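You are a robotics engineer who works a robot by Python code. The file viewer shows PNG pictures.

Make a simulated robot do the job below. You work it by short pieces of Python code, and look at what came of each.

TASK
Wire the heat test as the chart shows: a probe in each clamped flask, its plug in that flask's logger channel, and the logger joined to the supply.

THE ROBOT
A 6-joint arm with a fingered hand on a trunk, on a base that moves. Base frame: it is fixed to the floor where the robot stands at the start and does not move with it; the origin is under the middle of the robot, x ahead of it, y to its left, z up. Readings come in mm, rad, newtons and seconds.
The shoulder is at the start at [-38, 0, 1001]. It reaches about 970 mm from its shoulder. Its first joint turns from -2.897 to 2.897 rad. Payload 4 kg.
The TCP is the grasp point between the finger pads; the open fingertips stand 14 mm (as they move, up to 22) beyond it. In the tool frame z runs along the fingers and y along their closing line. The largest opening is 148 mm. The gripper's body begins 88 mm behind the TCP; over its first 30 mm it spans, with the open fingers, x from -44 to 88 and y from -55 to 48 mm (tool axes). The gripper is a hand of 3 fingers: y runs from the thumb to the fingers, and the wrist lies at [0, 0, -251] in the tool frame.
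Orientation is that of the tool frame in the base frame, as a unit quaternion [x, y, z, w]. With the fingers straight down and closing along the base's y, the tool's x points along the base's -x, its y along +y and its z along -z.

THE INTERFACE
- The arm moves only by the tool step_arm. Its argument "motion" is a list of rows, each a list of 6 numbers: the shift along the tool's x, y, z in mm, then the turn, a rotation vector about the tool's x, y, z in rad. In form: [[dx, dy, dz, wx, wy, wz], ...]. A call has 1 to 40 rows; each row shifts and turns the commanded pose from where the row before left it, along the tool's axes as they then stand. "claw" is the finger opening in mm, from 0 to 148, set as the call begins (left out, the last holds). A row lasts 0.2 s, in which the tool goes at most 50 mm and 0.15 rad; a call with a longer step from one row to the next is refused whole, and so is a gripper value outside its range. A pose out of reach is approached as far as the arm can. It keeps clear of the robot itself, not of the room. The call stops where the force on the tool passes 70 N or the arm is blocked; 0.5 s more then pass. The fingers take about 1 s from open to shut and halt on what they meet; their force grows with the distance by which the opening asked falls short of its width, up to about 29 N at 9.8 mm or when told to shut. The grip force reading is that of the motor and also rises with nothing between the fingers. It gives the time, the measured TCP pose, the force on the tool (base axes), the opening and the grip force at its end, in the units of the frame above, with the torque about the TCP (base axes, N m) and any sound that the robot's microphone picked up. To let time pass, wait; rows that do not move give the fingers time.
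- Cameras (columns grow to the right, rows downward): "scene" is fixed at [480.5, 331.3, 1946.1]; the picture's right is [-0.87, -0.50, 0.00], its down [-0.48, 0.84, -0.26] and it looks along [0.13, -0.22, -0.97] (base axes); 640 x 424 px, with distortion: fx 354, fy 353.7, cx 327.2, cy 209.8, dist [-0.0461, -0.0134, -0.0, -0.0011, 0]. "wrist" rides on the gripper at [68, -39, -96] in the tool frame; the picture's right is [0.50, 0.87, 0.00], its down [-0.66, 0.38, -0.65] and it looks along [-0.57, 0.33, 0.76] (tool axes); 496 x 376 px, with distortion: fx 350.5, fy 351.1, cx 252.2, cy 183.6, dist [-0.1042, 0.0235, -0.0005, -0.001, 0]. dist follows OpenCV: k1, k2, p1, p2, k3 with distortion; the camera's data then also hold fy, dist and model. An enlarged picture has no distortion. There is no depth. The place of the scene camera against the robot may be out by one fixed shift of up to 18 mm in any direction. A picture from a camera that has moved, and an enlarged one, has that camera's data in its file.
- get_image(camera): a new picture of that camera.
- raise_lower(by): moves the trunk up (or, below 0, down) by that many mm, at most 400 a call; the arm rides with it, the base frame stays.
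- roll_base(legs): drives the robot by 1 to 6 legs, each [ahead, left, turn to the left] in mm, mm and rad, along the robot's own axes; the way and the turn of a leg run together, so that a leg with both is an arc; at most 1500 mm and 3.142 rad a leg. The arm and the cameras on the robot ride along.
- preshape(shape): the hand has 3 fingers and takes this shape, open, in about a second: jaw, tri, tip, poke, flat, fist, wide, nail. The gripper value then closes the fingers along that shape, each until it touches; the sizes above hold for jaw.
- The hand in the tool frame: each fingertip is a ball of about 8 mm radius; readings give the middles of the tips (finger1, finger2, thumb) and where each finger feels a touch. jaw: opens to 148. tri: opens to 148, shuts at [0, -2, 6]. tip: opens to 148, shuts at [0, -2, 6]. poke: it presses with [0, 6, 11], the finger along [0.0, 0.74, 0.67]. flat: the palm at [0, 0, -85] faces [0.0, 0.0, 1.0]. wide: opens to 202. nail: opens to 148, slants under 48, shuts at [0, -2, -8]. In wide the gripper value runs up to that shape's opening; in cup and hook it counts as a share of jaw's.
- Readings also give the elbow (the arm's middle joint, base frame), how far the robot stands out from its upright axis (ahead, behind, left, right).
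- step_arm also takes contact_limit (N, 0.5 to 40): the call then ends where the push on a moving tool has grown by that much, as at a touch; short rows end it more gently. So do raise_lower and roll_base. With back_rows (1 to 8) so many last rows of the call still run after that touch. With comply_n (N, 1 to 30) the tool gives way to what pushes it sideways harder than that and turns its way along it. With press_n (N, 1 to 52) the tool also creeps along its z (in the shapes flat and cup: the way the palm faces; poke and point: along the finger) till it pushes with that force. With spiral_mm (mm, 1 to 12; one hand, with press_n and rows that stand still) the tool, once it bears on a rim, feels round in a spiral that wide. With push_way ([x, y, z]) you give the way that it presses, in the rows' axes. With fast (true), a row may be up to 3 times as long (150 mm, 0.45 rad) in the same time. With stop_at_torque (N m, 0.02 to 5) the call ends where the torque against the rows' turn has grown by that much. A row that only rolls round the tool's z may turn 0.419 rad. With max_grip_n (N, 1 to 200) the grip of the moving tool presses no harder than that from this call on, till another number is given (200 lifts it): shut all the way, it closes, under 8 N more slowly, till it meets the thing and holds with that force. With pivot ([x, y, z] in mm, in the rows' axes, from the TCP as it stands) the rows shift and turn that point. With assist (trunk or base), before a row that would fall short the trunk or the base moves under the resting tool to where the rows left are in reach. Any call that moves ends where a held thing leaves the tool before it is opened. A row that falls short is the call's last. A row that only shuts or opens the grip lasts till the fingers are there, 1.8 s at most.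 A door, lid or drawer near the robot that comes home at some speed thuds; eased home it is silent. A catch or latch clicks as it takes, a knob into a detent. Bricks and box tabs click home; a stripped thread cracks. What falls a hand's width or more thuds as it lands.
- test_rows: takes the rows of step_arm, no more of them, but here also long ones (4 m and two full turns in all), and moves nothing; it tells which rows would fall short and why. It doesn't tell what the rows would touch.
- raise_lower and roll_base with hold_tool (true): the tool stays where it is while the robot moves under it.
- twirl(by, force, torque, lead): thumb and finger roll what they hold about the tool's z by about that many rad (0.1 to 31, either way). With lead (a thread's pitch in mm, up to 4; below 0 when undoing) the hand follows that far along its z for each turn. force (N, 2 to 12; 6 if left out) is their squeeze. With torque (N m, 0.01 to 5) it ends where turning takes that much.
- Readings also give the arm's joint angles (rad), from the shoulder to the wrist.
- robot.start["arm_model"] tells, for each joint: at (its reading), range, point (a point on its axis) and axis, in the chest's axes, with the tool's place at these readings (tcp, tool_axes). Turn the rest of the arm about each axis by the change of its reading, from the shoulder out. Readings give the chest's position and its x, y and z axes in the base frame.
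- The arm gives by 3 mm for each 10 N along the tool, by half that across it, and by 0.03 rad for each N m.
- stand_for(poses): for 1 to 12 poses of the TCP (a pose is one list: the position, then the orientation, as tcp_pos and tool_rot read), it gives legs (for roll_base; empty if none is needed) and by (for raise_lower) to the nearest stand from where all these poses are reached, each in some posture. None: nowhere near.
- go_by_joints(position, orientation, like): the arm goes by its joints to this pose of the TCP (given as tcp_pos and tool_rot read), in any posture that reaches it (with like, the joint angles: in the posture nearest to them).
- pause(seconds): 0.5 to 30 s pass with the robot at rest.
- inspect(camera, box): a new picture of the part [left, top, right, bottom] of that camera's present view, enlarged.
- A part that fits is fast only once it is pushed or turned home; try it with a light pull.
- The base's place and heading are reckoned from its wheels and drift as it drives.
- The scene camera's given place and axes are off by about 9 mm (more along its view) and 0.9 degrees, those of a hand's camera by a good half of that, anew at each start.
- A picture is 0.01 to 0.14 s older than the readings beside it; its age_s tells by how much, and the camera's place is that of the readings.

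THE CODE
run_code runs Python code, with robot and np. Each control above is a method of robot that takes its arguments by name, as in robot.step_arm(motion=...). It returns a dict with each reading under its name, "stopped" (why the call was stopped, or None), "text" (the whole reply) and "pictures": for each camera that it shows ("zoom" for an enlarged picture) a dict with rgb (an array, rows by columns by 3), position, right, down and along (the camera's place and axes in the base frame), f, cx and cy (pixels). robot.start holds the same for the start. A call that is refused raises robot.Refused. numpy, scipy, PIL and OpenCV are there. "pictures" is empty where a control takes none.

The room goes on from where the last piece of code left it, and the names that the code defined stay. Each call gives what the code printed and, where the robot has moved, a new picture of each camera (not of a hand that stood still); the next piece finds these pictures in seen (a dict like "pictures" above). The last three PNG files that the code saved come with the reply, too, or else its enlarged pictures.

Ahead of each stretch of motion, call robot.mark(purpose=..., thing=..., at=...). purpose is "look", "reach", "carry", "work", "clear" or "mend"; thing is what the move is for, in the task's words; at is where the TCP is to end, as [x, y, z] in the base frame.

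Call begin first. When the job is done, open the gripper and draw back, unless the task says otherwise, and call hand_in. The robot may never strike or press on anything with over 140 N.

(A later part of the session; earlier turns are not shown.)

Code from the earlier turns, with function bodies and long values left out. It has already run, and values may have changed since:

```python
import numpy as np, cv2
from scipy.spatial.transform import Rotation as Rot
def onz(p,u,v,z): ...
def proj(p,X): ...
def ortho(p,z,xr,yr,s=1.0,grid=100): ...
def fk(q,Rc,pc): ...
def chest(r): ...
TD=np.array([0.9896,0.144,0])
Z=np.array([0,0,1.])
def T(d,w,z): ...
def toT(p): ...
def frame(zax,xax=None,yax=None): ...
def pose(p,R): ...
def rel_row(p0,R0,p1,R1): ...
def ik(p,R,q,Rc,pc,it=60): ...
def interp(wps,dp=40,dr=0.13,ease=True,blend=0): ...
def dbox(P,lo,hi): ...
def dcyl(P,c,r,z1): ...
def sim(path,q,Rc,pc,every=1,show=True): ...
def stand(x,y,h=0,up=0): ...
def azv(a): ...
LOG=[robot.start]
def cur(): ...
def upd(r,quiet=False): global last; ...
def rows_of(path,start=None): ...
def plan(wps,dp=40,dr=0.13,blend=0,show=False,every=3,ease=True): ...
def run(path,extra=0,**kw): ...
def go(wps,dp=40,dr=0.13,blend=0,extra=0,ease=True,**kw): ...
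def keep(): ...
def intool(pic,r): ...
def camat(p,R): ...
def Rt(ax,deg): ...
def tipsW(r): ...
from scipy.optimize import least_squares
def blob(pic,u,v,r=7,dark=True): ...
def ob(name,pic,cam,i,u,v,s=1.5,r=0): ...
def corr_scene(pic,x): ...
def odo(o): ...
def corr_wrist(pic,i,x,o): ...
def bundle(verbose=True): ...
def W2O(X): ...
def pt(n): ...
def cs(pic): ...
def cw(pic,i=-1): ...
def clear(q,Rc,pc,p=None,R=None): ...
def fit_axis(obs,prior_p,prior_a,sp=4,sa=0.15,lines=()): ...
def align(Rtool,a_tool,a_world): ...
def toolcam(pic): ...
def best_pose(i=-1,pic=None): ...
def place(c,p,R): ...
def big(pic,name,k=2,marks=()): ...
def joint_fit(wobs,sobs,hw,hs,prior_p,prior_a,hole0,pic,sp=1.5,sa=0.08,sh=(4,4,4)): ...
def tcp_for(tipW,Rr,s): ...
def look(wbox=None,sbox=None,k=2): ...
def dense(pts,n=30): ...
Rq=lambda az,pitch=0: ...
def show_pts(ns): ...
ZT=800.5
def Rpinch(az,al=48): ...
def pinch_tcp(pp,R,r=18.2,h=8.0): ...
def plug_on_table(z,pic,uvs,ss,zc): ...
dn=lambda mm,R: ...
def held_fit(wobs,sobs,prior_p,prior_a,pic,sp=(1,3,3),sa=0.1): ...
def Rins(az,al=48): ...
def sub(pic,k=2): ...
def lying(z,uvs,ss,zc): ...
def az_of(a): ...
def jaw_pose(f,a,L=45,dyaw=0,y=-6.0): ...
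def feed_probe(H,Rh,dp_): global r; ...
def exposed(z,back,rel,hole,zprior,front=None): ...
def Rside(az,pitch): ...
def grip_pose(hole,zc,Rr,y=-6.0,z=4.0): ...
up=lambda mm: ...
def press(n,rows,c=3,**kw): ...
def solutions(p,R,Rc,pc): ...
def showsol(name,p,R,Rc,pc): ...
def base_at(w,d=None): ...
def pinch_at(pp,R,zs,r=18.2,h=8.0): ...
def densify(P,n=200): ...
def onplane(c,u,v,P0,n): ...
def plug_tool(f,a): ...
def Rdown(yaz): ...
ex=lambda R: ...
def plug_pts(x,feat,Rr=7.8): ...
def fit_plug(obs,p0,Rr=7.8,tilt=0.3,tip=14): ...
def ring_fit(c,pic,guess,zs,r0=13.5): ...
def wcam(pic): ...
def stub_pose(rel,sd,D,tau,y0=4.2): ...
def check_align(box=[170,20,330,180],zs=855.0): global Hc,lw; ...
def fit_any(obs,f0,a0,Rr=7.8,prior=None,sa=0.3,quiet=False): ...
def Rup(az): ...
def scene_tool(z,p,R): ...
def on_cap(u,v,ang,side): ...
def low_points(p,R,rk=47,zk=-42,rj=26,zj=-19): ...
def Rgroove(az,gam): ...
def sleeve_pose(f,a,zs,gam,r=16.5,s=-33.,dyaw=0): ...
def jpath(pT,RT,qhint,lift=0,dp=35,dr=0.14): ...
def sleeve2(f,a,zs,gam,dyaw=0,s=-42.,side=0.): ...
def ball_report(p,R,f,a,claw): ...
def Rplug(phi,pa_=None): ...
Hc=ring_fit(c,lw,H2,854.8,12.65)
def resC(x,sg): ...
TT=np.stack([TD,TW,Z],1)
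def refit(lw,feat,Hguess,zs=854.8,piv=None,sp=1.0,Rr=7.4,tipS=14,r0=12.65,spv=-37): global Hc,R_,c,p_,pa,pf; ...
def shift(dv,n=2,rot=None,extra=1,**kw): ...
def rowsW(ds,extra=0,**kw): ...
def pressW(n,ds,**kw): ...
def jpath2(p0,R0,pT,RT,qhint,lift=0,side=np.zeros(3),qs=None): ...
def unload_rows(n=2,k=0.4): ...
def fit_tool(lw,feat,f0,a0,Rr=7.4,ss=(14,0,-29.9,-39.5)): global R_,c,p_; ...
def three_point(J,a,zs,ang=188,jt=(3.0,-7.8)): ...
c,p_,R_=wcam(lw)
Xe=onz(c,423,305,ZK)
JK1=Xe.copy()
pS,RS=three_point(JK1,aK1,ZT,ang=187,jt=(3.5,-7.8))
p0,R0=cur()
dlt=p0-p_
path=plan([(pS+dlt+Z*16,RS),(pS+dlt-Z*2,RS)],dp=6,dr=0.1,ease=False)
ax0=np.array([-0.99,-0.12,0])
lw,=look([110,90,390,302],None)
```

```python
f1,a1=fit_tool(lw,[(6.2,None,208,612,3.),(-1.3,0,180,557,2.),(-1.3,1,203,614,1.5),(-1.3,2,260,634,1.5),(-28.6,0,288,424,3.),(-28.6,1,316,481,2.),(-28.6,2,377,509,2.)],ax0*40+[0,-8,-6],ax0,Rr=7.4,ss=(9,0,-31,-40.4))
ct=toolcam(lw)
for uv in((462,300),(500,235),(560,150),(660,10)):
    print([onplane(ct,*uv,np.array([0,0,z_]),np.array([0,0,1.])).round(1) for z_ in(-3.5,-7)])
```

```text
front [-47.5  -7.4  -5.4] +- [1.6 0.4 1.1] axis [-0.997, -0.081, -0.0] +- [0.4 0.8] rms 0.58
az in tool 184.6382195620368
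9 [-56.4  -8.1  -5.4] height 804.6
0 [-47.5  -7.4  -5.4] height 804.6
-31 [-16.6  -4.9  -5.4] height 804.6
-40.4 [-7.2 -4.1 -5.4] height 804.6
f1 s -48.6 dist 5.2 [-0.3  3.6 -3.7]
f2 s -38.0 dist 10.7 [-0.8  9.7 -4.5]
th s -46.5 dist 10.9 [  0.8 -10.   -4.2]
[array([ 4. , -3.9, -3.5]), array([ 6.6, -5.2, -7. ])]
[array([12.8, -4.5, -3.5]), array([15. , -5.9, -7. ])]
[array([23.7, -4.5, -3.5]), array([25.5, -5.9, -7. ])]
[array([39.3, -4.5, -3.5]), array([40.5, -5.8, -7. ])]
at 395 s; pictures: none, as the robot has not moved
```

```python
for i in list(range(26,40))+list(range(88,119)):
    r_=LOG[i];R=Rot.from_quat(r_['tool_rot']).as_matrix()
    print(i,r_['time_s'],r_.get('shape'),toT(np.array(r_['tcp_pos'])).round(0),'el',round(np.degrees(np.arcsin(R[2,2]))),'gap',r_['finger_gap'],'gf',r_['gripper_force'],np.round(r_['fingertips']).astype(int).tolist(),[None if t is None else np.round(t).astype(int).tolist() for t in r_.get('touch',[])],r_.get('heard',''))
```

```text
26 72.5 jaw [ 120.  366. 1000.] el -90 gap 88.9 gf 0.1 [[46, 27, 6], [-45, 26, 6], [0, -53, 6]] [] 
27 75.7 jaw [122. 366. 999.] el -90 gap 88.9 gf 0.0 [[46, 27, 6], [-45, 26, 6], [0, -53, 6]] [] 
28 83.5 jaw [-190.  476.  999.] el -90 gap 88.9 gf 0.0 [[46, 27, 6], [-45, 26, 6], [0, -53, 6]] [] 
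29 87.6 jaw [-230.  843. 1000.] el -90 gap 88.9 gf 0.2 [[46, 27, 6], [-45, 26, 6], [0, -53, 6]] [] 
30 91.3 jaw [252. 511. 878.] el -42 gap 26.7 gf 0.1 [[19, 12, 6], [-18, 11, 6], [0, -21, 6]] [] 
31 92.4 jaw [262. 501. 829.] el -42 gap 26.7 gf 0.1 [[19, 12, 6], [-18, 11, 6], [0, -21, 6]] [] 
32 94.3 jaw [263. 504. 821.] el -42 gap 26.0 gf 0.0 [[18, 10, 6], [-18, 9, 6], [0, -21, 6]] [[20, 16, 12], [-19, 15, 12], None] 
33 96.8 jaw [263. 504. 820.] el -42 gap 4.3 gf 14.7 [[11, 4, 5], [-10, 4, 6], [0, -3, 4]] [[6, 6, 10], [-5, 5, 9], [-1, 1, 7]] 
34 98.5 jaw [264. 503. 819.] el -42 gap 22.1 gf 0.1 [[16, 8, 6], [-16, 8, 6], [1, -19, 6]] [[19, 15, 11], [-19, 15, 11], None] 
35 100.8 jaw [265. 502. 816.] el -42 gap 13.4 gf 10.1 [[12, 2, 4], [-10, 2, 4], [0, -7, 2]] [[6, 3, 7], [-5, 2, 7], None] 
36 102.3 jaw [263. 501. 836.] el -42 gap 14.1 gf 11.3 [[11, 2, 4], [-10, 2, 4], [0, -7, 2]] [[6, 5, 7], [-5, 3, 7], None] 
37 107.4 jaw [324. 564. 953.] el -51 gap 9.8 gf 0.0 [[12, 7, 6], [-12, 8, 7], [0, -13, 6]] [] 
38 113.4 jaw [164. 323. 839.] el -90 gap 44.3 gf 0.1 [[27, 15, 6], [-27, 15, 6], [0, -31, 6]] [] 
39 115.5 jaw [163. 322. 816.] el -90 gap 45.4 gf 0.0 [[27, 15, 6], [-27, 16, 6], [0, -31, 6]] [] 
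88 215.5 jaw [ 390.  396. 1062.] el -10 gap 16.8 gf 25.1 [[7, 1, 4], [-2, 4, 2], [-1, -21, 5]] [None, [-27, 11, -9], [0, -17, 2]] snap
89 219.6 jaw [ 253.  331. 1006.] el -40 gap 41.7 gf 0.2 [[25, 15, 6], [-24, 14, 6], [0, -30, 6]] [] 
90 223.4 jaw [ 250.  698. 1005.] el -40 gap 41.7 gf 0.1 [[25, 15, 6], [-24, 14, 6], [0, -30, 6]] [] 
91 225.2 jaw [370. 611. 912.] el -40 gap 25.4 gf 0.0 [[18, 10, 6], [-17, 10, 5], [1, -21, 6]] [] 
92 228.5 jaw [386. 618. 879.] el -42 gap 25.4 gf 0.0 [[18, 10, 6], [-18, 10, 6], [1, -21, 6]] [] 
93 229.6 jaw [398. 628. 877.] el -42 gap 25.2 gf 0.1 [[18, 10, 6], [-18, 10, 6], [1, -21, 6]] [] 
94 231.8 jaw [387. 632. 876.] el -35 gap 25.2 gf 0.1 [[18, 10, 6], [-18, 10, 6], [1, -21, 6]] [] 
95 232.7 jaw [388. 633. 872.] el -35 gap 19.5 gf 0.1 [[11, 3, 2], [-11, 3, 3], [0, -8, 1]] [[6, 5, 6], [-5, 5, 8], None] 
96 233.6 jaw [390. 632. 874.] el -35 gap 19.0 gf 0.1 [[16, 9, 6], [-15, 8, 6], [0, -18, 6]] [[19, 16, 10], None, None] 
97 234.8 jaw [389. 633. 870.] el -35 gap 15.8 gf 5.3 [[13, 5, 5], [-13, 2, 4], [0, -11, 4]] [[7, 7, 6], [-7, 5, 5], None] 
98 235.4 jaw [389. 633. 870.] el -35 gap 15.7 gf 5.0 [[13, 5, 5], [-13, 2, 4], [0, -11, 4]] [[7, 8, 6], [-7, 6, 7], None] 
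99 236.6 jaw [389. 632. 904.] el -35 gap 13.1 gf 0.1 [[13, 8, 6], [-12, 8, 6], [0, -16, 6]] [] 
100 238.1 jaw [393. 631. 874.] el -38 gap 24.3 gf 0.1 [[16, 9, 6], [-17, 9, 5], [-1, -21, 6]] [[20, 16, 11], None, None] 
101 239.6 jaw [391. 633. 869.] el -38 gap 13.1 gf 7.1 [[12, 2, 4], [-14, 2, 4], [0, -10, 4]] [[7, 4, 4], [-9, 4, 7], [0, -6, 8]] 
102 241.0 jaw [393. 633. 881.] el -38 gap 9.7 gf 0.0 [[13, 8, 6], [-11, 8, 7], [0, -12, 6]] [] 
103 243.7 jaw [366. 621. 920.] el -90 gap 59.7 gf 0.0 [[33, 18, 6], [-33, 19, 6], [0, -38, 6]] [] 
104 244.6 nail [366. 621. 919.] el -90 gap 140.9 gf 0.1 [[70, 41, 7], [-70, 40, 6], [0, -81, 7]] [] 
105 246.4 nail [366. 620. 890.] el -90 gap 50.8 gf 0.1 [[25, 14, -9], [-22, 14, -9], [0, -39, 1]] [] 
106 248.2 nail [361. 619. 857.] el -90 gap 19.6 gf 0.0 [[15, 10, -8], [-16, 9, -8], [1, -18, -8]] [] 
107 249.5 nail [362. 616. 855.] el -90 gap 20.4 gf 0.2 [[15, 10, -8], [-15, 9, -8], [1, -18, -8]] [[15, 8, 0], None, None] 
108 250.9 nail [361. 615. 856.] el -90 gap 0.0 gf 9.9 [[7, 5, -8], [-7, 3, -8], [0, -7, -8]] [[6, 5, 0], None, None] 
109 253.1 nail [362. 616. 943.] el -90 gap 0.0 gf 9.8 [[7, 5, -8], [-6, 4, -8], [0, -6, -8]] [] 
110 256.0 nail [319. 559. 919.] el -90 gap 0.0 gf 9.7 [[7, 5, -8], [-6, 4, -8], [0, -6, -8]] [] 
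111 256.9 nail [316. 559. 916.] el -90 gap 0.0 gf 9.7 [[7, 5, -8], [-6, 4, -8], [0, -6, -8]] [] 
112 258.6 nail [317. 558. 900.] el -90 gap 0.0 gf 10.1 [[7, 5, -8], [-6, 4, -8], [0, -6, -8]] [] 
113 262.0 nail [345. 572. 915.] el -90 gap 33.3 gf 0.2 [[22, 12, -8], [-22, 12, -8], [-1, -25, -8]] [] 
114 263.6 nail [309. 592. 885.] el -72 gap 17.0 gf 0.1 [[14, 8, -8], [-15, 8, -8], [0, -17, -8]] [] 
115 265.2 nail [307. 595. 860.] el -72 gap 17.0 gf 0.1 [[14, 8, -8], [-15, 9, -8], [0, -17, -8]] [None, [-20, 6, -1], None] 
116 266.6 nail [307. 595. 860.] el -72 gap 0.0 gf 9.8 [[6, 5, -5], [-5, 4, -9], [1, -7, -7]] [] 
117 269.5 nail [339. 574. 937.] el -90 gap 0.0 gf 10.3 [[7, 6, -6], [-5, 4, -9], [1, -7, -7]] [] 
118 271.1 nail [339. 569. 924.] el -90 gap 0.0 gf 9.1 [[7, 6, -6], [-5, 4, -9], [1, -7, -7]] []
at 395 s; pictures: none, as the robot has not moved
```

```python
p0,R0=cur()
HD=T(342.5,751.3,854.8)
robot.mark(purpose='carry',thing='plug of the supply lead',at=[float(x) for x in HD+Z*62])
r=rowsW([(0,0,4),(0,0,7),(0,0,8),(0,1,8),(0,2,5)],extra=1)
lw,=look([120,140,320,292],None)
```

```text
#174 t 396.1 stop: None | T [129.1 118.3 831.4] | F [-0.4, 0.7, 0.0] M [-0.01, 0.0, -0.04] | gap 5.3 gf 3.8
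   tips [[0.7, 0.2, -9.1], [-10.4, 5.8, -8.5], [-0.3, -13.6, -9.6]] q [-1.042, 0.771, 0.0, 1.19, -0.19, 1.087, -2.023]
    ['touch: [-, -, [-3.8, -9.5, -7.7]]', "joints allow a turn about the tool's z of: [4.887, -0.873]", 'stops so far: 2']
at 396 s; pictures: scene, wrist, a.png
```

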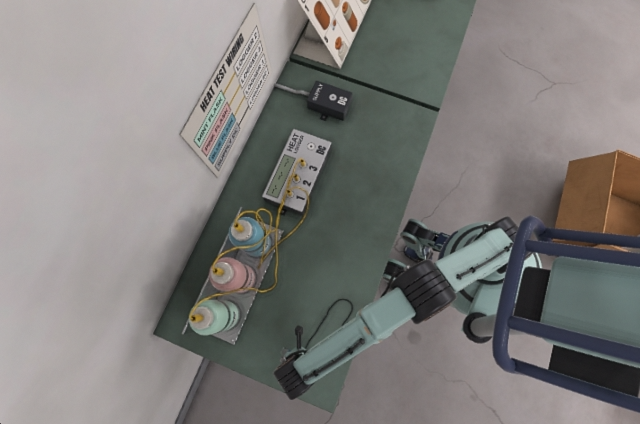

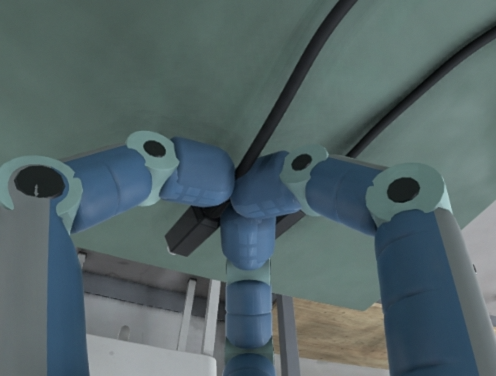

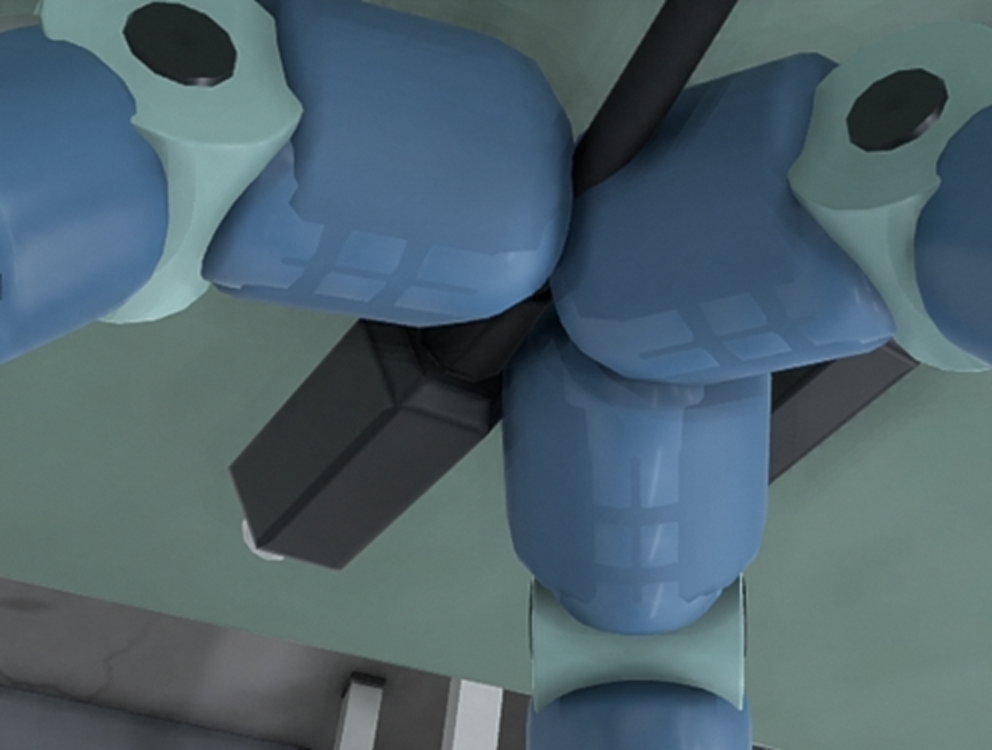

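```python
feat=[(6.2,None,269,536,4.),(-1.3,0,229,467,2.),(-1.3,1,256,547,2.),(-1.3,2,341,571,2.),(-28.6,0,360,320,8.),(-28.6,1,396,405,3.),(-28.6,2,485,436,3.)]
f1,a1=fit_tool(lw,feat,ax0*40+[0,-8,-2],ax0,Rr=7.4,ss=(9,0,-31,-40.4))
ct=toolcam(lw)
pf,pa=fit_any([(ct,)+f for f in feat],f1,a1,Rr=7.4,prior=(-40,np.array([-4.2,-6.0,-7.2]),1.0))
print('az',np.degrees(np.arctan2(pa[1],pa[0]))%360,'droop',np.degrees(np.arcsin(pa[2])),'joint',(pf-40.4*pa).round(1))
RI=Rplug(-30);pI=tcp_for(HD+Z*10,RI,9)
print(toT(pI),low_points(tcp_for(HD-Z*3,RI,9),RI))
p0,R0=cur()
w=jpath2(p0,R0,pI+Z*28,RI,[0.45,0.55,0,1.85,1.9,1.24,-1.26],lift=55,side=-TD*55)+[(pI,RI)]
path=plan(w,dp=30,dr=0.12,blend=1.5,show=True,every=3)
for p,R in path[::3]:
    print(toT(p).round(0),'tip',toT(p+R@(pf+9*pa)).round(0),'z az',round(az_of(R[:,2])),'z el',round(np.degrees(np.arcsin(R[2,2]))),'cord dir',(R[:,0]@TT).round(2))
```

```text
front [-44.3  -7.1   0.2] +- [1.7 0.4 1.3] axis [-0.984, -0.048, 0.171] +- [0.4 0.7] rms 0.9
az in tool 182.78130487460925
9 [-53.1  -7.6   1.8] height 830.3
0 [-44.3  -7.1   0.2] height 831.9
-31 [-13.8  -5.7  -5.1] height 837.1
-40.4 [-4.5 -5.2 -6.7] height 838.7
f1 s -46.2 dist 5.4 [-0.5  5.1 -1.4]
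f2 s -35.4 dist 11.6 [-1.  11.3 -2.7]
th s -44.6 dist 8.9 [ 0.  -8.6 -2.2]
front [-43.6  -7.3  -0.3] +- [0.7 0.2 0.5] axis [-0.984, -0.045, 0.174] +- [0.4 0.4] rms 0.83
az 182.61229833067887 droop 10.028754153519056 joint [-3.9 -5.5 -7.3]
[352.02 751.98 916.99] [(150, 47, [320.0, 797.0, 860.0]), (150, 36, [328.0, 785.0, 868.0]), (150, 42, [300.0, 806.0, 868.0])]
goal joints [ 0.44  0.55  1.82  1.91  1.23 -1.02]
0 [130. 128. 836.] [-1.02  0.75  1.2  -0.16  1.1  -2.01] (42, 'knuckle', 'table')  
3 [135. 185. 861.] [-0.89  0.65  1.29  0.03  1.16 -1.91] (59, 'knuckle', 'table')  
6 [141. 241. 884.] [-0.74  0.56  1.39  0.21  1.2  -1.82] (76, 'knuckle', 'table')  
9 [150. 297. 906.] [-0.58  0.48  1.49  0.38  1.24 -1.74] (91, 'knuckle', 'table')  
12 [162. 353. 924.] [-0.4   0.42  1.57  0.55  1.29 -1.66] (99, 'palm', 'blue')  
15 [177. 409. 938.] [-0.21  0.39  1.64  0.71  1.33 -1.58] (96, 'knuckle', 'blue')  
18 [198. 466. 948.] [-0.04  0.38  1.69  0.87  1.37 -1.49] (104, 'knuckle', 'logger')  
21 [222. 523. 953.] [ 0.13  0.39  1.73  1.03  1.39 -1.39] (85, 'knuckle', 'logger')  
24 [250. 580. 955.] [ 0.26  0.43  1.76  1.2   1.39 -1.28] (76, 'knuckle', 'logger')  
27 [282. 637. 954.] [ 0.36  0.46  1.78  1.4   1.36 -1.17] (66, 'knuckle', 'logger')  
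30 [317. 696. 950.] [ 0.42  0.51  1.81  1.64  1.3  -1.09] (52, 'knuckle', 'logger')  
33 [350. 748. 936.] [ 0.44  0.57  1.82  1.9   1.24 -1.04] (34, 'knuckle', 'logger')  
35 [352. 752. 917.] [ 0.43  0.61  1.81  1.93  1.25 -1.07] (17, 'knuckle', 'logger')  
rows 36 worst (17, 'knuckle', 'logger', 35) max dq [0.06 0.03 0.03 0.09 0.02 0.04]
[130. 128. 836.] tip [147.  78. 834.] z az -165 z el -88 cord dir [-0.19  0.98 -0.  ]
[135. 185. 861.] tip [166. 142. 857.] z az -158 z el -79 cord dir [-0.48  0.88  0.02]
[141. 241. 884.] tip [183. 210. 876.] z az -148 z el -69 cord dir [-0.71  0.7   0.09]
[150. 297. 906.] tip [198. 279. 891.] z az -138 z el -61 cord dir [-0.87  0.46  0.19]
[162. 353. 924.] tip [210. 349. 902.] z az -127 z el -52 cord dir [-0.93  0.19  0.31]
[177. 409. 938.] tip [221. 418. 909.] z az -115 z el -45 cord dir [-0.89 -0.07  0.44]
[198. 466. 948.] tip [233. 484. 912.] z az -102 z el -38 cord dir [-0.77 -0.29  0.58]
[222. 523. 953.] tip [246. 546. 912.] z az -89 z el -31 cord dir [-0.57 -0.43  0.7 ]
[250. 580. 955.] tip [262. 603. 909.] z az -75 z el -25 cord dir [-0.35 -0.48  0.81]
[282. 637. 954.] tip [283. 656. 904.] z az -61 z el -20 cord dir [-0.13 -0.43  0.89]
[317. 696. 950.] tip [310. 706. 898.] z az -45 z el -14 cord dir [ 0.04 -0.3   0.95]
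[350. 748. 936.] tip [340. 748. 884.] z az -31 z el -10 cord dir [ 0.12 -0.14  0.98]
at 396 s; pictures: none, as the robot has not moved
```

```python
w=jpath2(p0,R0,pI+Z*28,RI,[0.45,0.55,0,1.85,1.9,1.24,-1.26],lift=55,side=-TD*70)+[(pI,RI)]
path=plan(w,dp=30,dr=0.12,blend=1.5)
robot.mark(purpose='carry',thing='plug of the supply lead',at=[float(x) for x in pI])
r=run(path,extra=1)
lw,lsx=look([110,170,270,291],[250,110,430,330])
```

```text
goal joints [ 0.44  0.55  1.82  1.91  1.23 -1.02]
rows 36 worst (17, 'knuckle', 'logger', 35) max dq [0.06 0.04 0.04 0.09 0.02 0.04]
#175 t 403.7 stop: None | T [352.9 752.6 917.3] | F [-1.0, 0.9, -0.1] M [-0.02, 0.02, 0.03] | gap 3.8 gf 3.9
   tips [[2.9, 0.8, -8.1], [-9.5, 5.0, -9.5], [0.6, -13.2, -7.1]] q [0.435, 0.613, 0.0, 1.813, 1.936, 1.253, -1.086]
    ['touch: [-, -, [-4.4, -8.5, -7.2]]', "joints allow a turn about the tool's z of: [4.014, -1.92]", 'stops so far: 2']
at 404 s; pictures: scene, wrist, a.png, b.png
```

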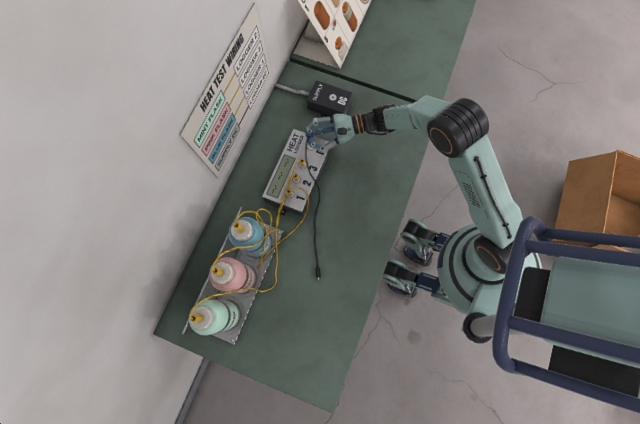

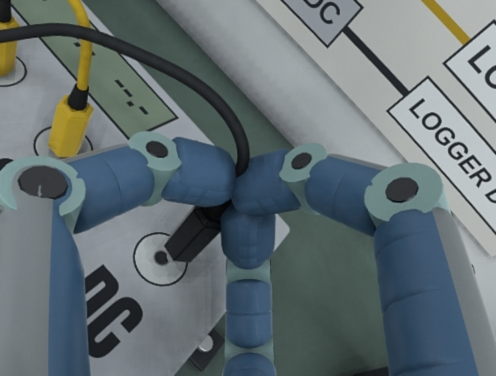

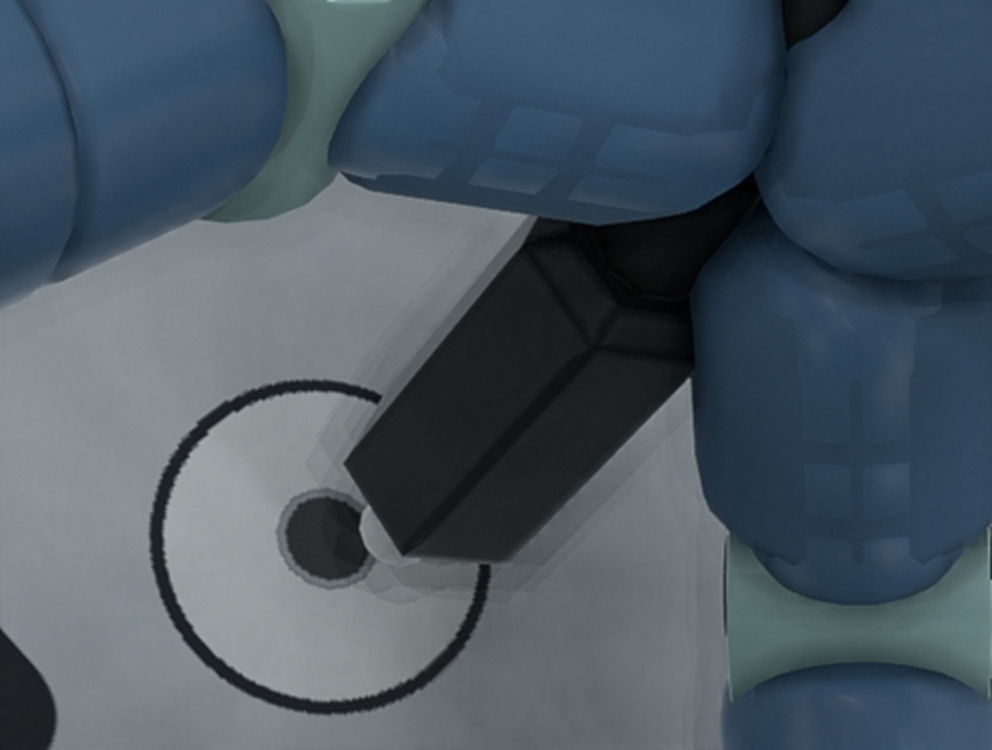

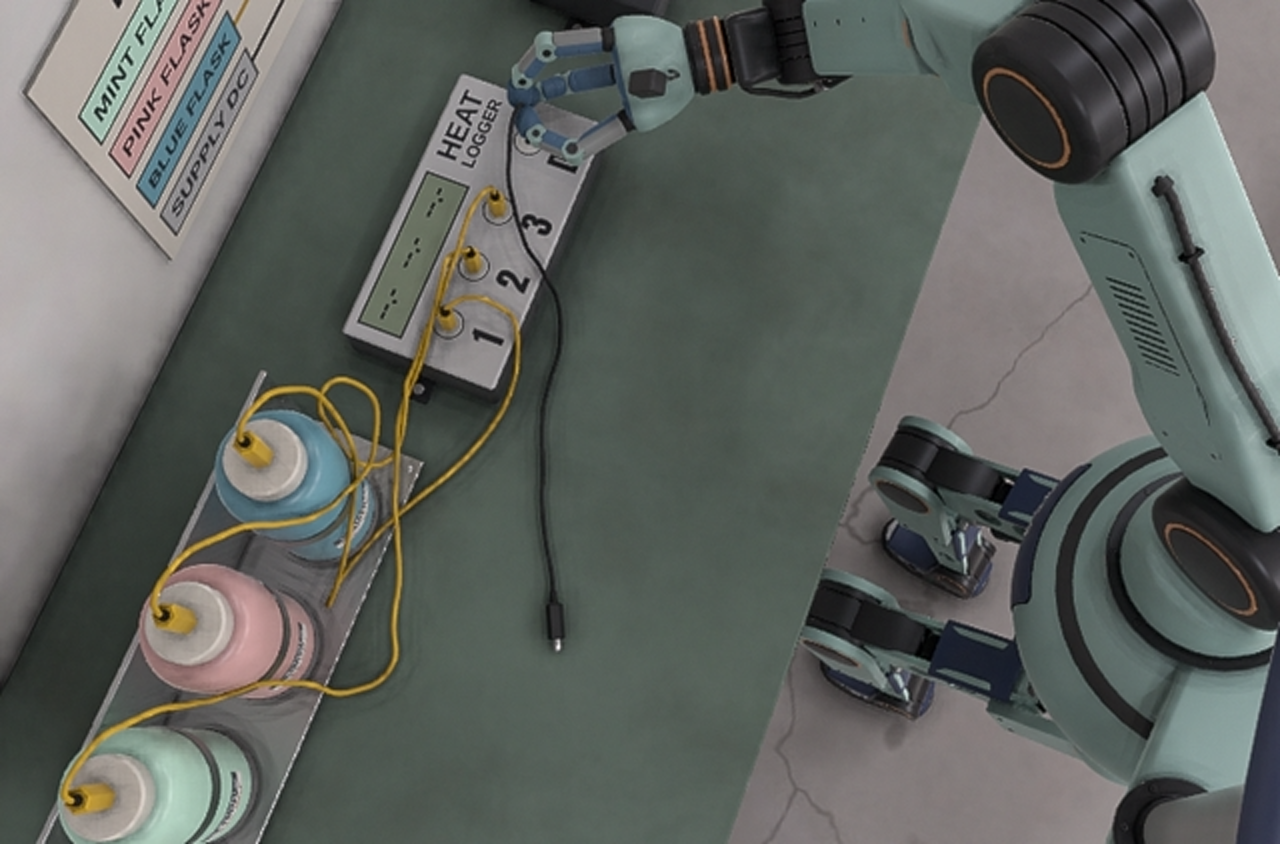

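```python
refit(lw,[(6.2,None,396,531,4.),(-1.3,0,343,463,2.),(-1.3,1,403,555,2.),(-1.3,2,503,563,3.),(-28.6,0,524,247,3.),(-28.6,1,592,348,3.)],HD,piv=np.array([-4.3,-5.4,-7.2]),spv=-40,tipS=9,r0=12.65)
print('hole',toT(onz(c,327,539,854.8)).round(1),'tcp',toT(p_).round(1),'cam',toT(c['position']).round(0),np.degrees(np.arctan2(pa[1],pa[0]))%360,np.degrees(np.arcsin(pa[2])))
print('hole dia',np.linalg.norm(onz(c,327,497,854.8)-onz(c,327,581,854.8)),'outer',np.linalg.norm(onz(c,327,489,854.8)-onz(c,327,589,854.8)))
```

```text
front [-46.4  -6.3  -1.8] +- [1.6 0.4 1.2] axis [-0.996, -0.063, 0.068] +- [0.3 0.7] rms 0.61
   pivot [-6.6 -3.8 -4.5] tipW [341.5 755.3 862.2] axisW [-0.09  0.04 -0.99]
front [-44.2  -6.9  -3.4] +- [0.6 0.2 0.5] axis [-0.995, -0.057, 0.083] +- [0.3 0.4] rms 0.69
   pivot [-4.4 -4.6 -6.7] tipW [340.3 755.4 864.6] axisW [-0.08  0.04 -1.  ]
ring [342.5 752.2 854.8] r 12.67 n 57 rms 0.09
hole [342.6 752.1 854.8] tcp [352.7 753.4 916.8] cam [ 260.  758. 1002.] 183.2710162666729 4.734706280993222
hole dia 6.664767213364807 outer 7.934653750684298
at 404 s; pictures: none, as the robot has not moved
```

```python
HD=Hc.copy()
RI=align(R_,pa,-Z);pI=tcp_for(HD+Z*3.0,RI,9)
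print(toT(pI),az_of(RI[:,2]),np.degrees(np.arcsin(RI[2,2])))
print(low_points(tcp_for(HD-Z*11,RI,9),RI))
for nm,uv in (('FR',(216,322)),): pass
p0,R0=cur();dlt=p0-p_;dR=R0@R_.T
path=plan([(pI+dlt,dR@RI)],dp=3.5,dr=0.03)
r=run(path,extra=1)
lw,=look([110,170,270,291],None)
```

```text
[350.75 752.39 910.91] -29.98259780533653 -4.734706280993225
[(150, 47, [323.0, 796.0, 849.0]), (150, 26, [338.0, 773.0, 866.0]), (150, 36, [330.0, 784.0, 858.0]), (150, 42, [302.0, 805.0, 855.0])]
rows 4 worst (10, 'knuckle', 'logger', 3) max dq [0.   0.02 0.   0.02 0.03 0.02]
#176 t 404.7 stop: None | T [351.8 752.  909.7] | F [0.1, 0.3, 0.7] M [0.01, 0.0, 0.02] | gap 3.8 gf 4.1
   tips [[2.9, 0.8, -8.1], [-9.5, 5.0, -9.5], [0.6, -13.2, -7.1]] q [0.435, 0.67, 0.0, 1.813, 1.993, 1.353, -1.152]
    ['touch: [-, -, [-3.7, -7.9, -6.9]]', "joints allow a turn about the tool's z of: [4.014, -1.745]", 'stops so far: 2']
at 405 s; pictures: scene, wrist, a.png
```

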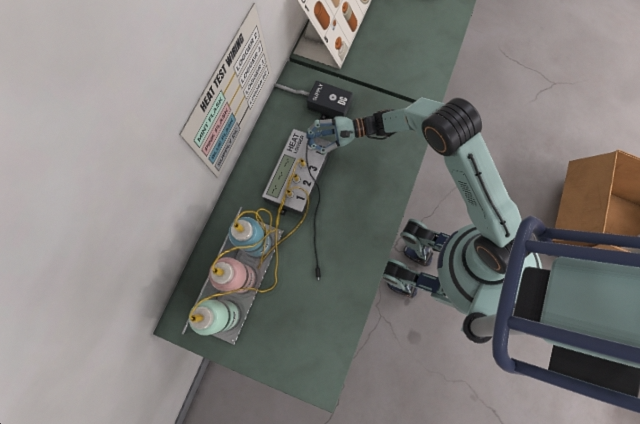

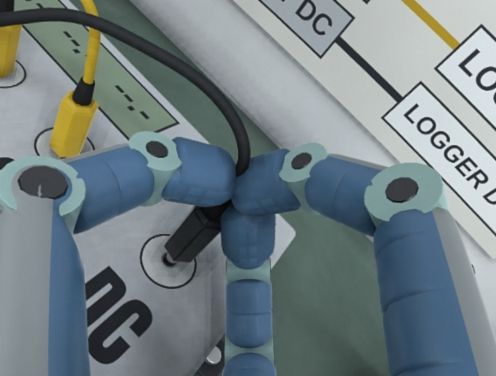

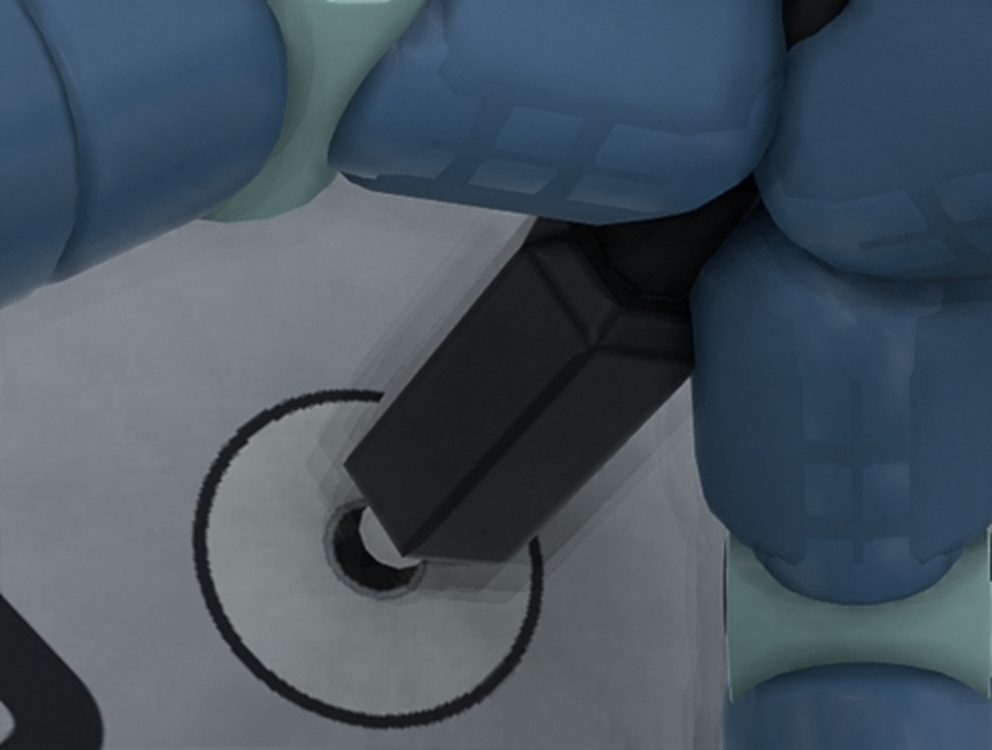

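```python
robot.mark(purpose='work',thing='plug of the supply lead into the logger DC socket',at=[float(x) for x in T(350.5,751,897)])
r=rowsW([(0.1,0,-1.8),(0,0,-1.8),(0,0,-1.6)],contact_limit=3)
lw,=look([110,170,270,291],None)
```

```text
#177 t 405.8 stop: None | T [351.  752.2 905.9] | F [0.8, 0.0, 3.6] M [-0.01, 0.02, 0.0] | gap 3.4 gf 9.9
   tips [[2.9, 0.8, -8.1], [-9.5, 5.4, -8.7], [0.6, -13.2, -7.1]] q [0.433, 0.679, 0.0, 1.812, 1.995, 1.354, -1.159]
    ['touch: [-, -, [-4.2, -8.5, -8.3]]', "joints allow a turn about the tool's z of: [4.014, -1.745]", 'stops so far: 2']
at 406 s; pictures: scene, wrist, a.png
```

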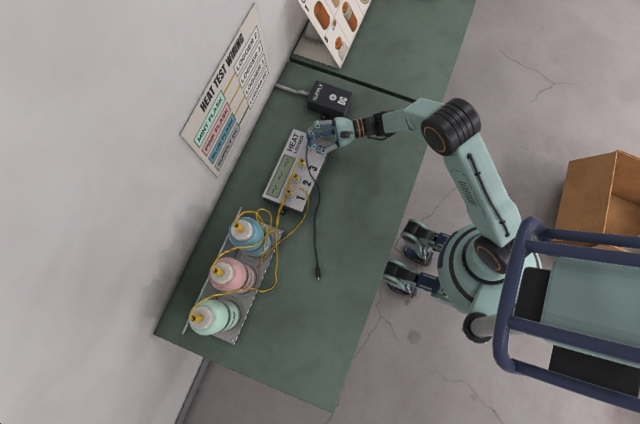

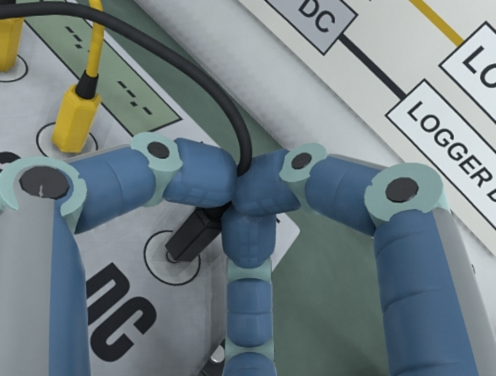

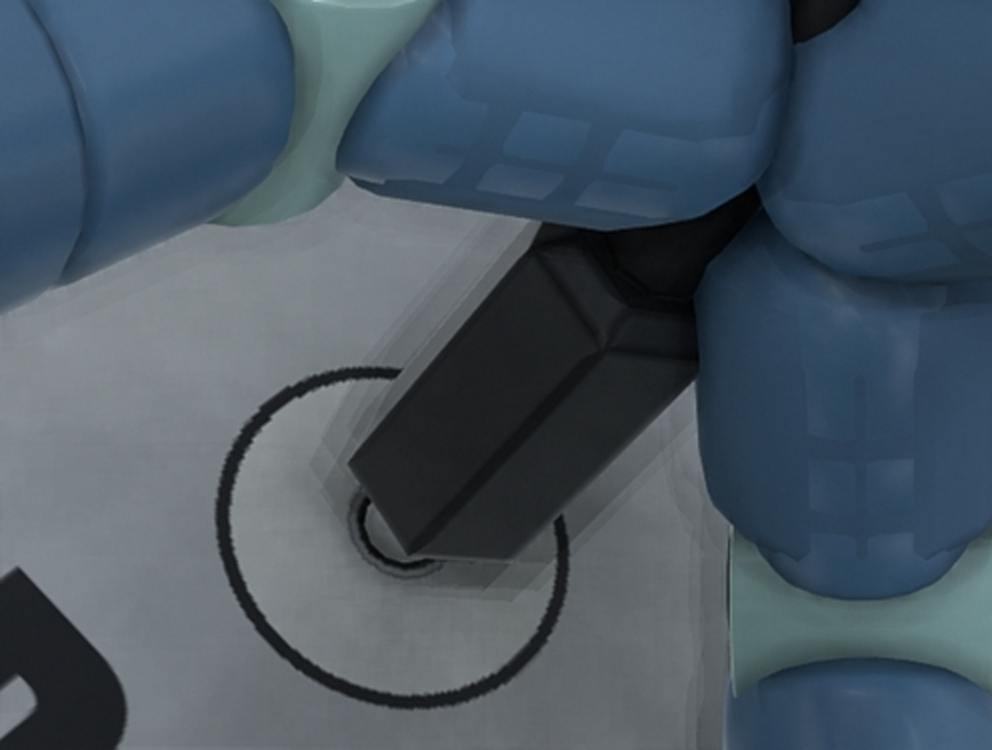

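```python
refit(lw,[(-1.3,0,348,462,2.),(-1.3,1,410,554,2.),(-1.3,2,509,560,3.),(-28.6,0,533,250,4.),(-28.6,1,602,349,3.)],HD,piv=np.array([-4.3,-5.4,-7.4]),spv=-40,tipS=9,sp=0.7)
pvt=pf-40*pa;pv=p_+R_@pvt
print('pivot',toT(pv).round(1),'shift',((Hc-pv)@TT).round(1),'plug az in tool',np.degrees(np.arctan2(pa[1],pa[0]))%360,'droop',np.degrees(np.arcsin(pa[2])))
def tool_dir(g,dr_): return np.array([np.cos(np.radians(g))*np.cos(np.radians(dr_)),np.sin(np.radians(g))*np.cos(np.radians(dr_)),np.sin(np.radians(dr_))])
Rn=Rplug(-30,tool_dir(199,9));pn=np.array([Hc[0],Hc[1],pv[2]-0.6])-Rn@pvt
print(low_points(pn-Z*9,Rn))
sh=(Hc-pv)@TT
if np.hypot(sh[0],sh[1])<3:
    p0,R0=cur();dlt=p0-p_;dR=R0@R_.T
    path=plan([(pn+dlt,dR@Rn)],dp=3,dr=0.06,ease=True)
    r=run(path,extra=1,contact_limit=7)
    lw,=look([110,150,270,271],None)
```

```text
front [-44.9  -6.4  -2.4] +- [1.7 0.4 1.3] axis [-0.994, -0.065, 0.085] +- [0.4 0.8] rms 0.27
   pivot [-5.2 -3.8 -5.8] tipW [343.1 752.2 851.5] axisW [-0.   -0.01 -1.  ]
front [-43.6  -6.7  -3.4] +- [0.5 0.2 0.4] axis [-0.994, -0.059, 0.095] +- [0.3 0.4] rms 0.55
   pivot [-3.9 -4.3 -7.1] tipW [342.2 752.3 852.8] axisW [ 0.01 -0.01 -1.  ]
ring [341.7 752.5 854.8] r 12.63 n 56 rms 0.11
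pivot [341.8 752.8 901.8] shift [ -0.1  -0.3 -47. ] plug az in tool 183.40391144711094 droop 5.427619626299262
[(150, 47, [329.0, 805.0, 860.0]), (150, 26, [342.0, 778.0, 871.0]), (150, 36, [336.0, 790.0, 866.0]), (150, 42, [308.0, 812.0, 867.0])]
rows 7 worst (5, 'knuckle', 'logger', 0) max dq [0.   0.01 0.   0.01 0.02 0.05]
#178 t 407.6 stop: None | T [350.9 750.1 904.8] | F [-0.1, 0.1, 2.9] M [0.02, 0.05, 0.01] | gap 2.3 gf 9.8
   tips [[1.5, 0.9, -8.4], [-8.0, 4.4, -8.6], [0.5, -11.8, -8.3]] q [0.428, 0.635, 0.0, 1.822, 1.953, 1.271, -1.398]
    ['touch: [-, -, [-2.9, -7.1, -8.2]]', "joints allow a turn about the tool's z of: [4.363, -1.571]", 'stops so far: 2']
at 408 s; pictures: scene, wrist, a.png
```

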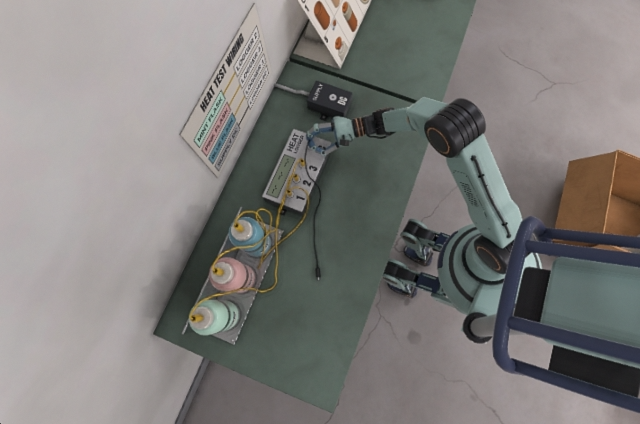

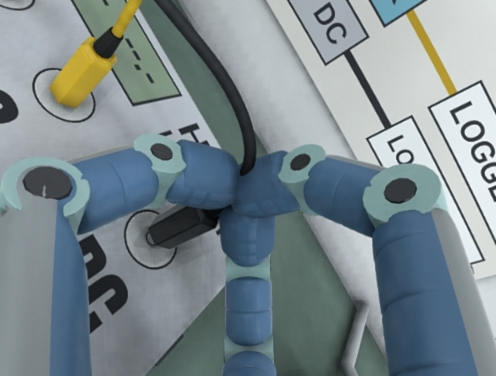

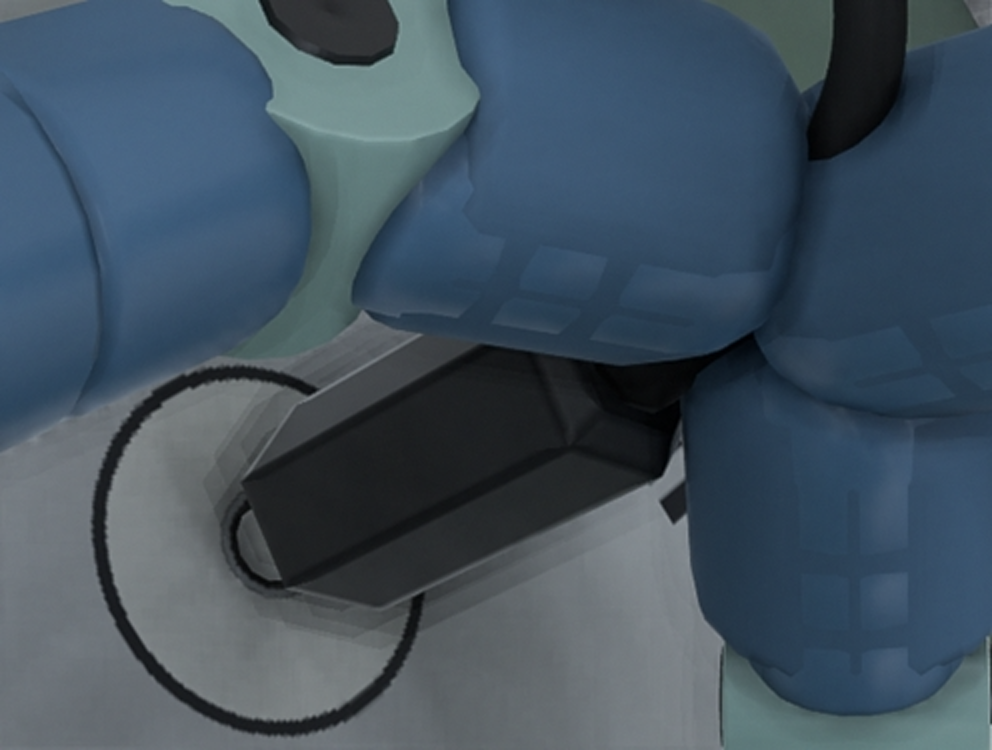

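```python
refit(lw,[(-1.3,-1,296,405,3.),(-1.3,0,241,482,2.),(-1.3,1,284,587,2.),(-1.3,2,381,609,3.),(-28.6,1,570,448,3.),(-28.6,2,660,479,3.)],HD,piv=np.array([-3.4,-4.2,-7.6]),spv=-39,tipS=9,sp=1.0)
pv=p_+R_@(pf-38*pa);sh=((Hc-pv)@TT);print('shift',sh.round(1))
if np.hypot(sh[0],sh[1])<3.5:
    r=pressW(13,[(sh[0]*0.7,sh[1]*0.7,0)]+[(0,0,0)]*7,max_grip_n=15)
    lw,=look([110,150,270,271],None)
```

```text
front [-41.6 -16.3  -0.8] +- [1.1 0.2 0.9] axis [-0.932, -0.325, 0.158] +- [0.6 0.6] rms 0.46
   pivot [-5.2 -3.6 -7. ] tipW [343.1 752.4 851.7] axisW [-0. -0. -1.]
front [-40.7 -16.4  -1.5] +- [0.6 0.1 0.5] axis [-0.934, -0.318, 0.163] +- [0.4 0.4] rms 0.51
   pivot [-4.3 -4.  -7.9] tipW [342.5 752.4 852.6] axisW [ 0.01 -0.   -1.  ]
ring [342.5 752.5 854.8] r 12.63 n 50 rms 0.08
shift [  0.3   0.1 -44.8]
#179 t 409.4 stop: None | T [350.3 749.  900. ] | F [-0.8, -0.5, 8.2] M [-0.04, 0.06, -0.01] | gap 0.4 gf 15.3
   tips [[-0.9, 0.9, -9.0], [-7.6, 4.2, -9.0], [0.3, -10.0, -8.5]] q [0.428, 0.649, 0.0, 1.819, 1.958, 1.274, -1.408]
    ['mean force: [0.0, -0.06, 8.22]', 'touch: [-, -, [-3.9, -5.8, -8.3]]', "joints allow a turn about the tool's z of: [4.363, -1.571]", 'heard: snap', 'stops so far: 2']
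at 409 s; pictures: scene, wrist, a.png
```

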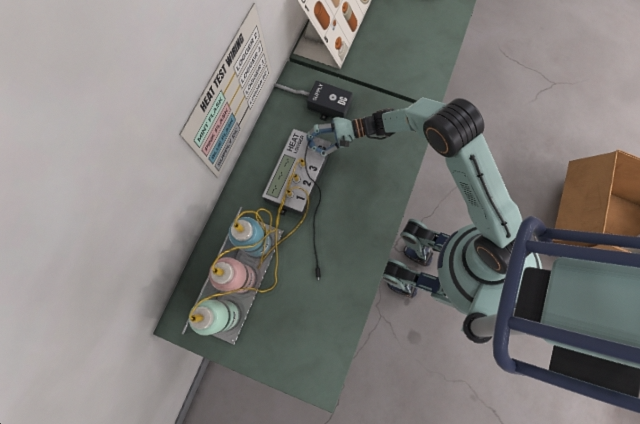

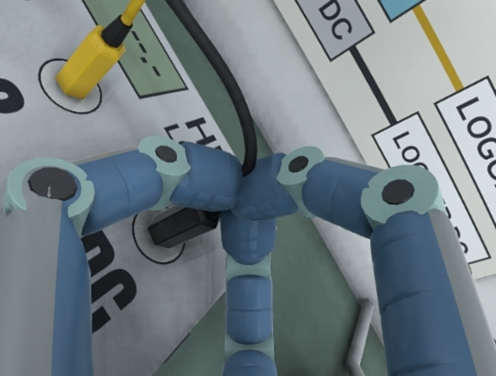

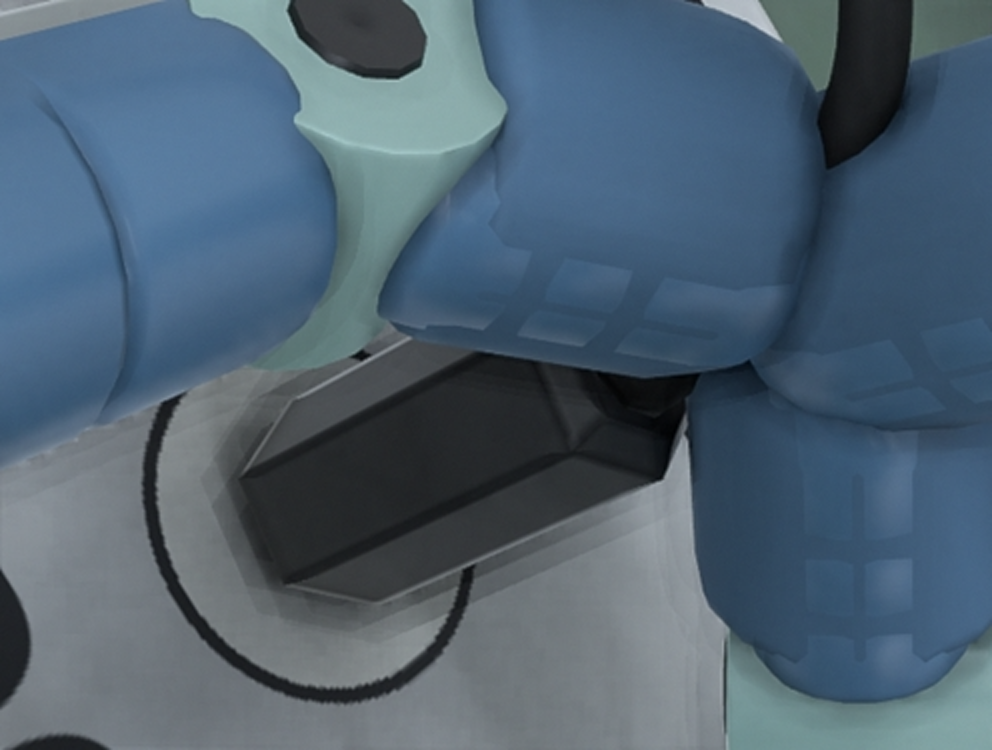

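```python
def seat(lw,F,Hg,zs=854.8,L=28.6,r0=12.65,Hk=None):
    c,p_,R_=wcam(lw);H=ring_fit(c,lw,Hg,zs,r0) if Hk is None else Hk
    def res(x,sg):
        o=[]
        for t,k,u,v in F:
            a=x[0]+sg*k*np.pi/3;P=H+np.array([x[2]*np.cos(a)+x[3],x[2]*np.sin(a)+x[4],x[1]+(1.3 if t=='f' else L)])
            o+=list(proj(c,P)[0]-[u,v])
        return np.r_[o,x[3]*15,x[4]*15]
    b=min((least_squares(res,[ph,0,7.4,0,0],args=(sg,)) for sg in(1,-1) for ph in np.arange(0,6.3,1)),key=lambda t:t.cost)
    print('gap under body %.1f'%b.x[1],b.x.round(2),np.sqrt(np.mean(b.fun**2)).round(1))
seat(lw,[('f',-1,296,398),('f',0,238,478),('f',1,281,583),('f',2,376,603),('s',1,572,452),('s',2,662,481)],HD)
zK=robot.inspect(camera='scene',box=[288,245,348,285])['pictures']['zoom'];big(zK,'b.png',2);zK=sub(zK,2)
```

```text
ring [342.8 751.4 854.8] r 12.75 n 40 rms 0.11
gap under body 0.7 [ 2.55  0.74  7.62 -0.03 -0.2 ] 3.7
at 409 s; pictures: b.png
```

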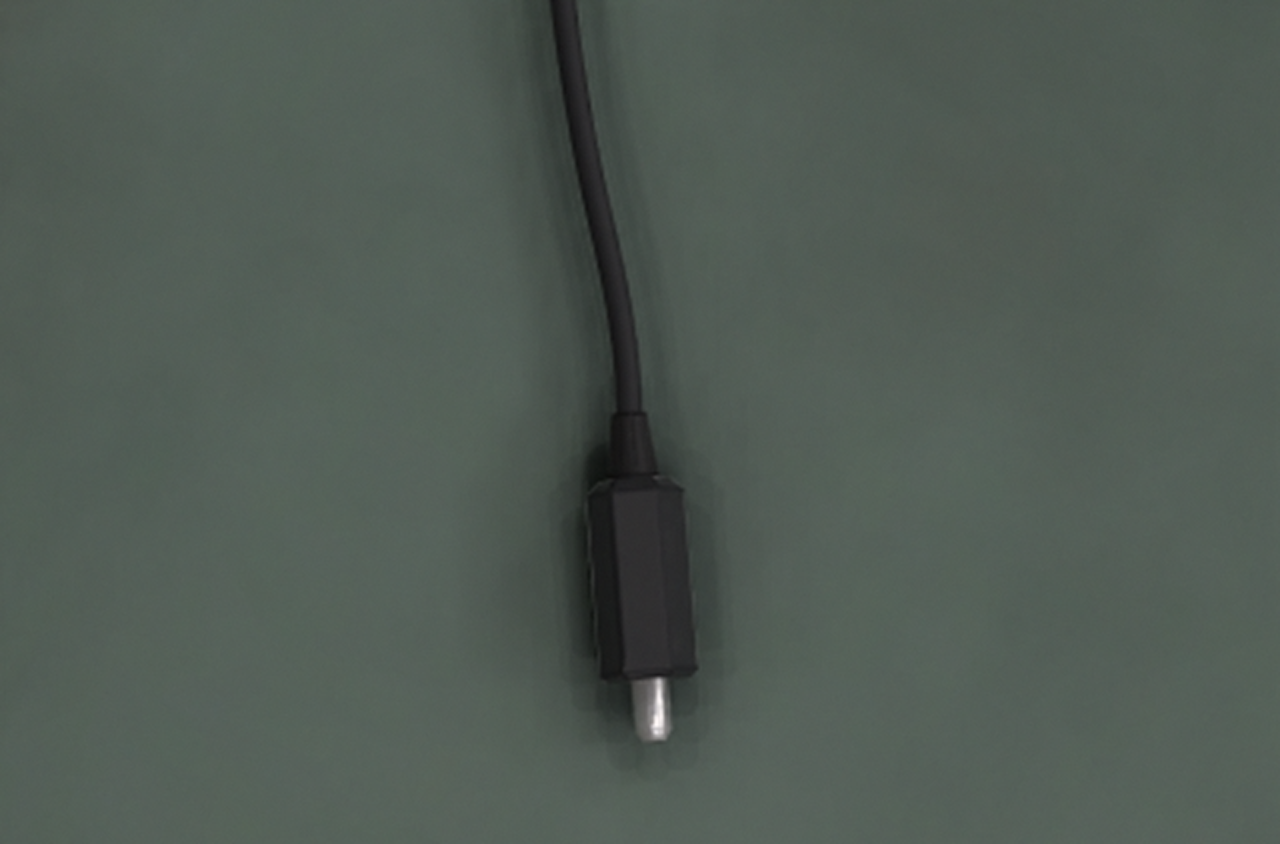

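```python
r=press(16,5,c=None)
lw,=look([110,150,270,271],None)
```

```text
#180 t 410.6 stop: None | T [350.2 749.3 898.1] | F [-1.5, 1.5, 16.3] M [-0.08, 0.13, -0.05] | gap 0.3 gf 14.8
   tips [[-0.1, 0.7, -7.8], [-7.6, 4.2, -9.0], [0.3, -10.0, -8.5]] q [0.428, 0.654, 0.0, 1.817, 1.958, 1.276, -1.412]
    ['mean force: [-1.11, 1.02, 13.42]', 'touch: [-, -, [-3.0, -5.5, -8.0]]', "joints allow a turn about the tool's z of: [4.363, -1.571]", 'stops so far: 2']
at 411 s; pictures: scene, wrist, a.png
```

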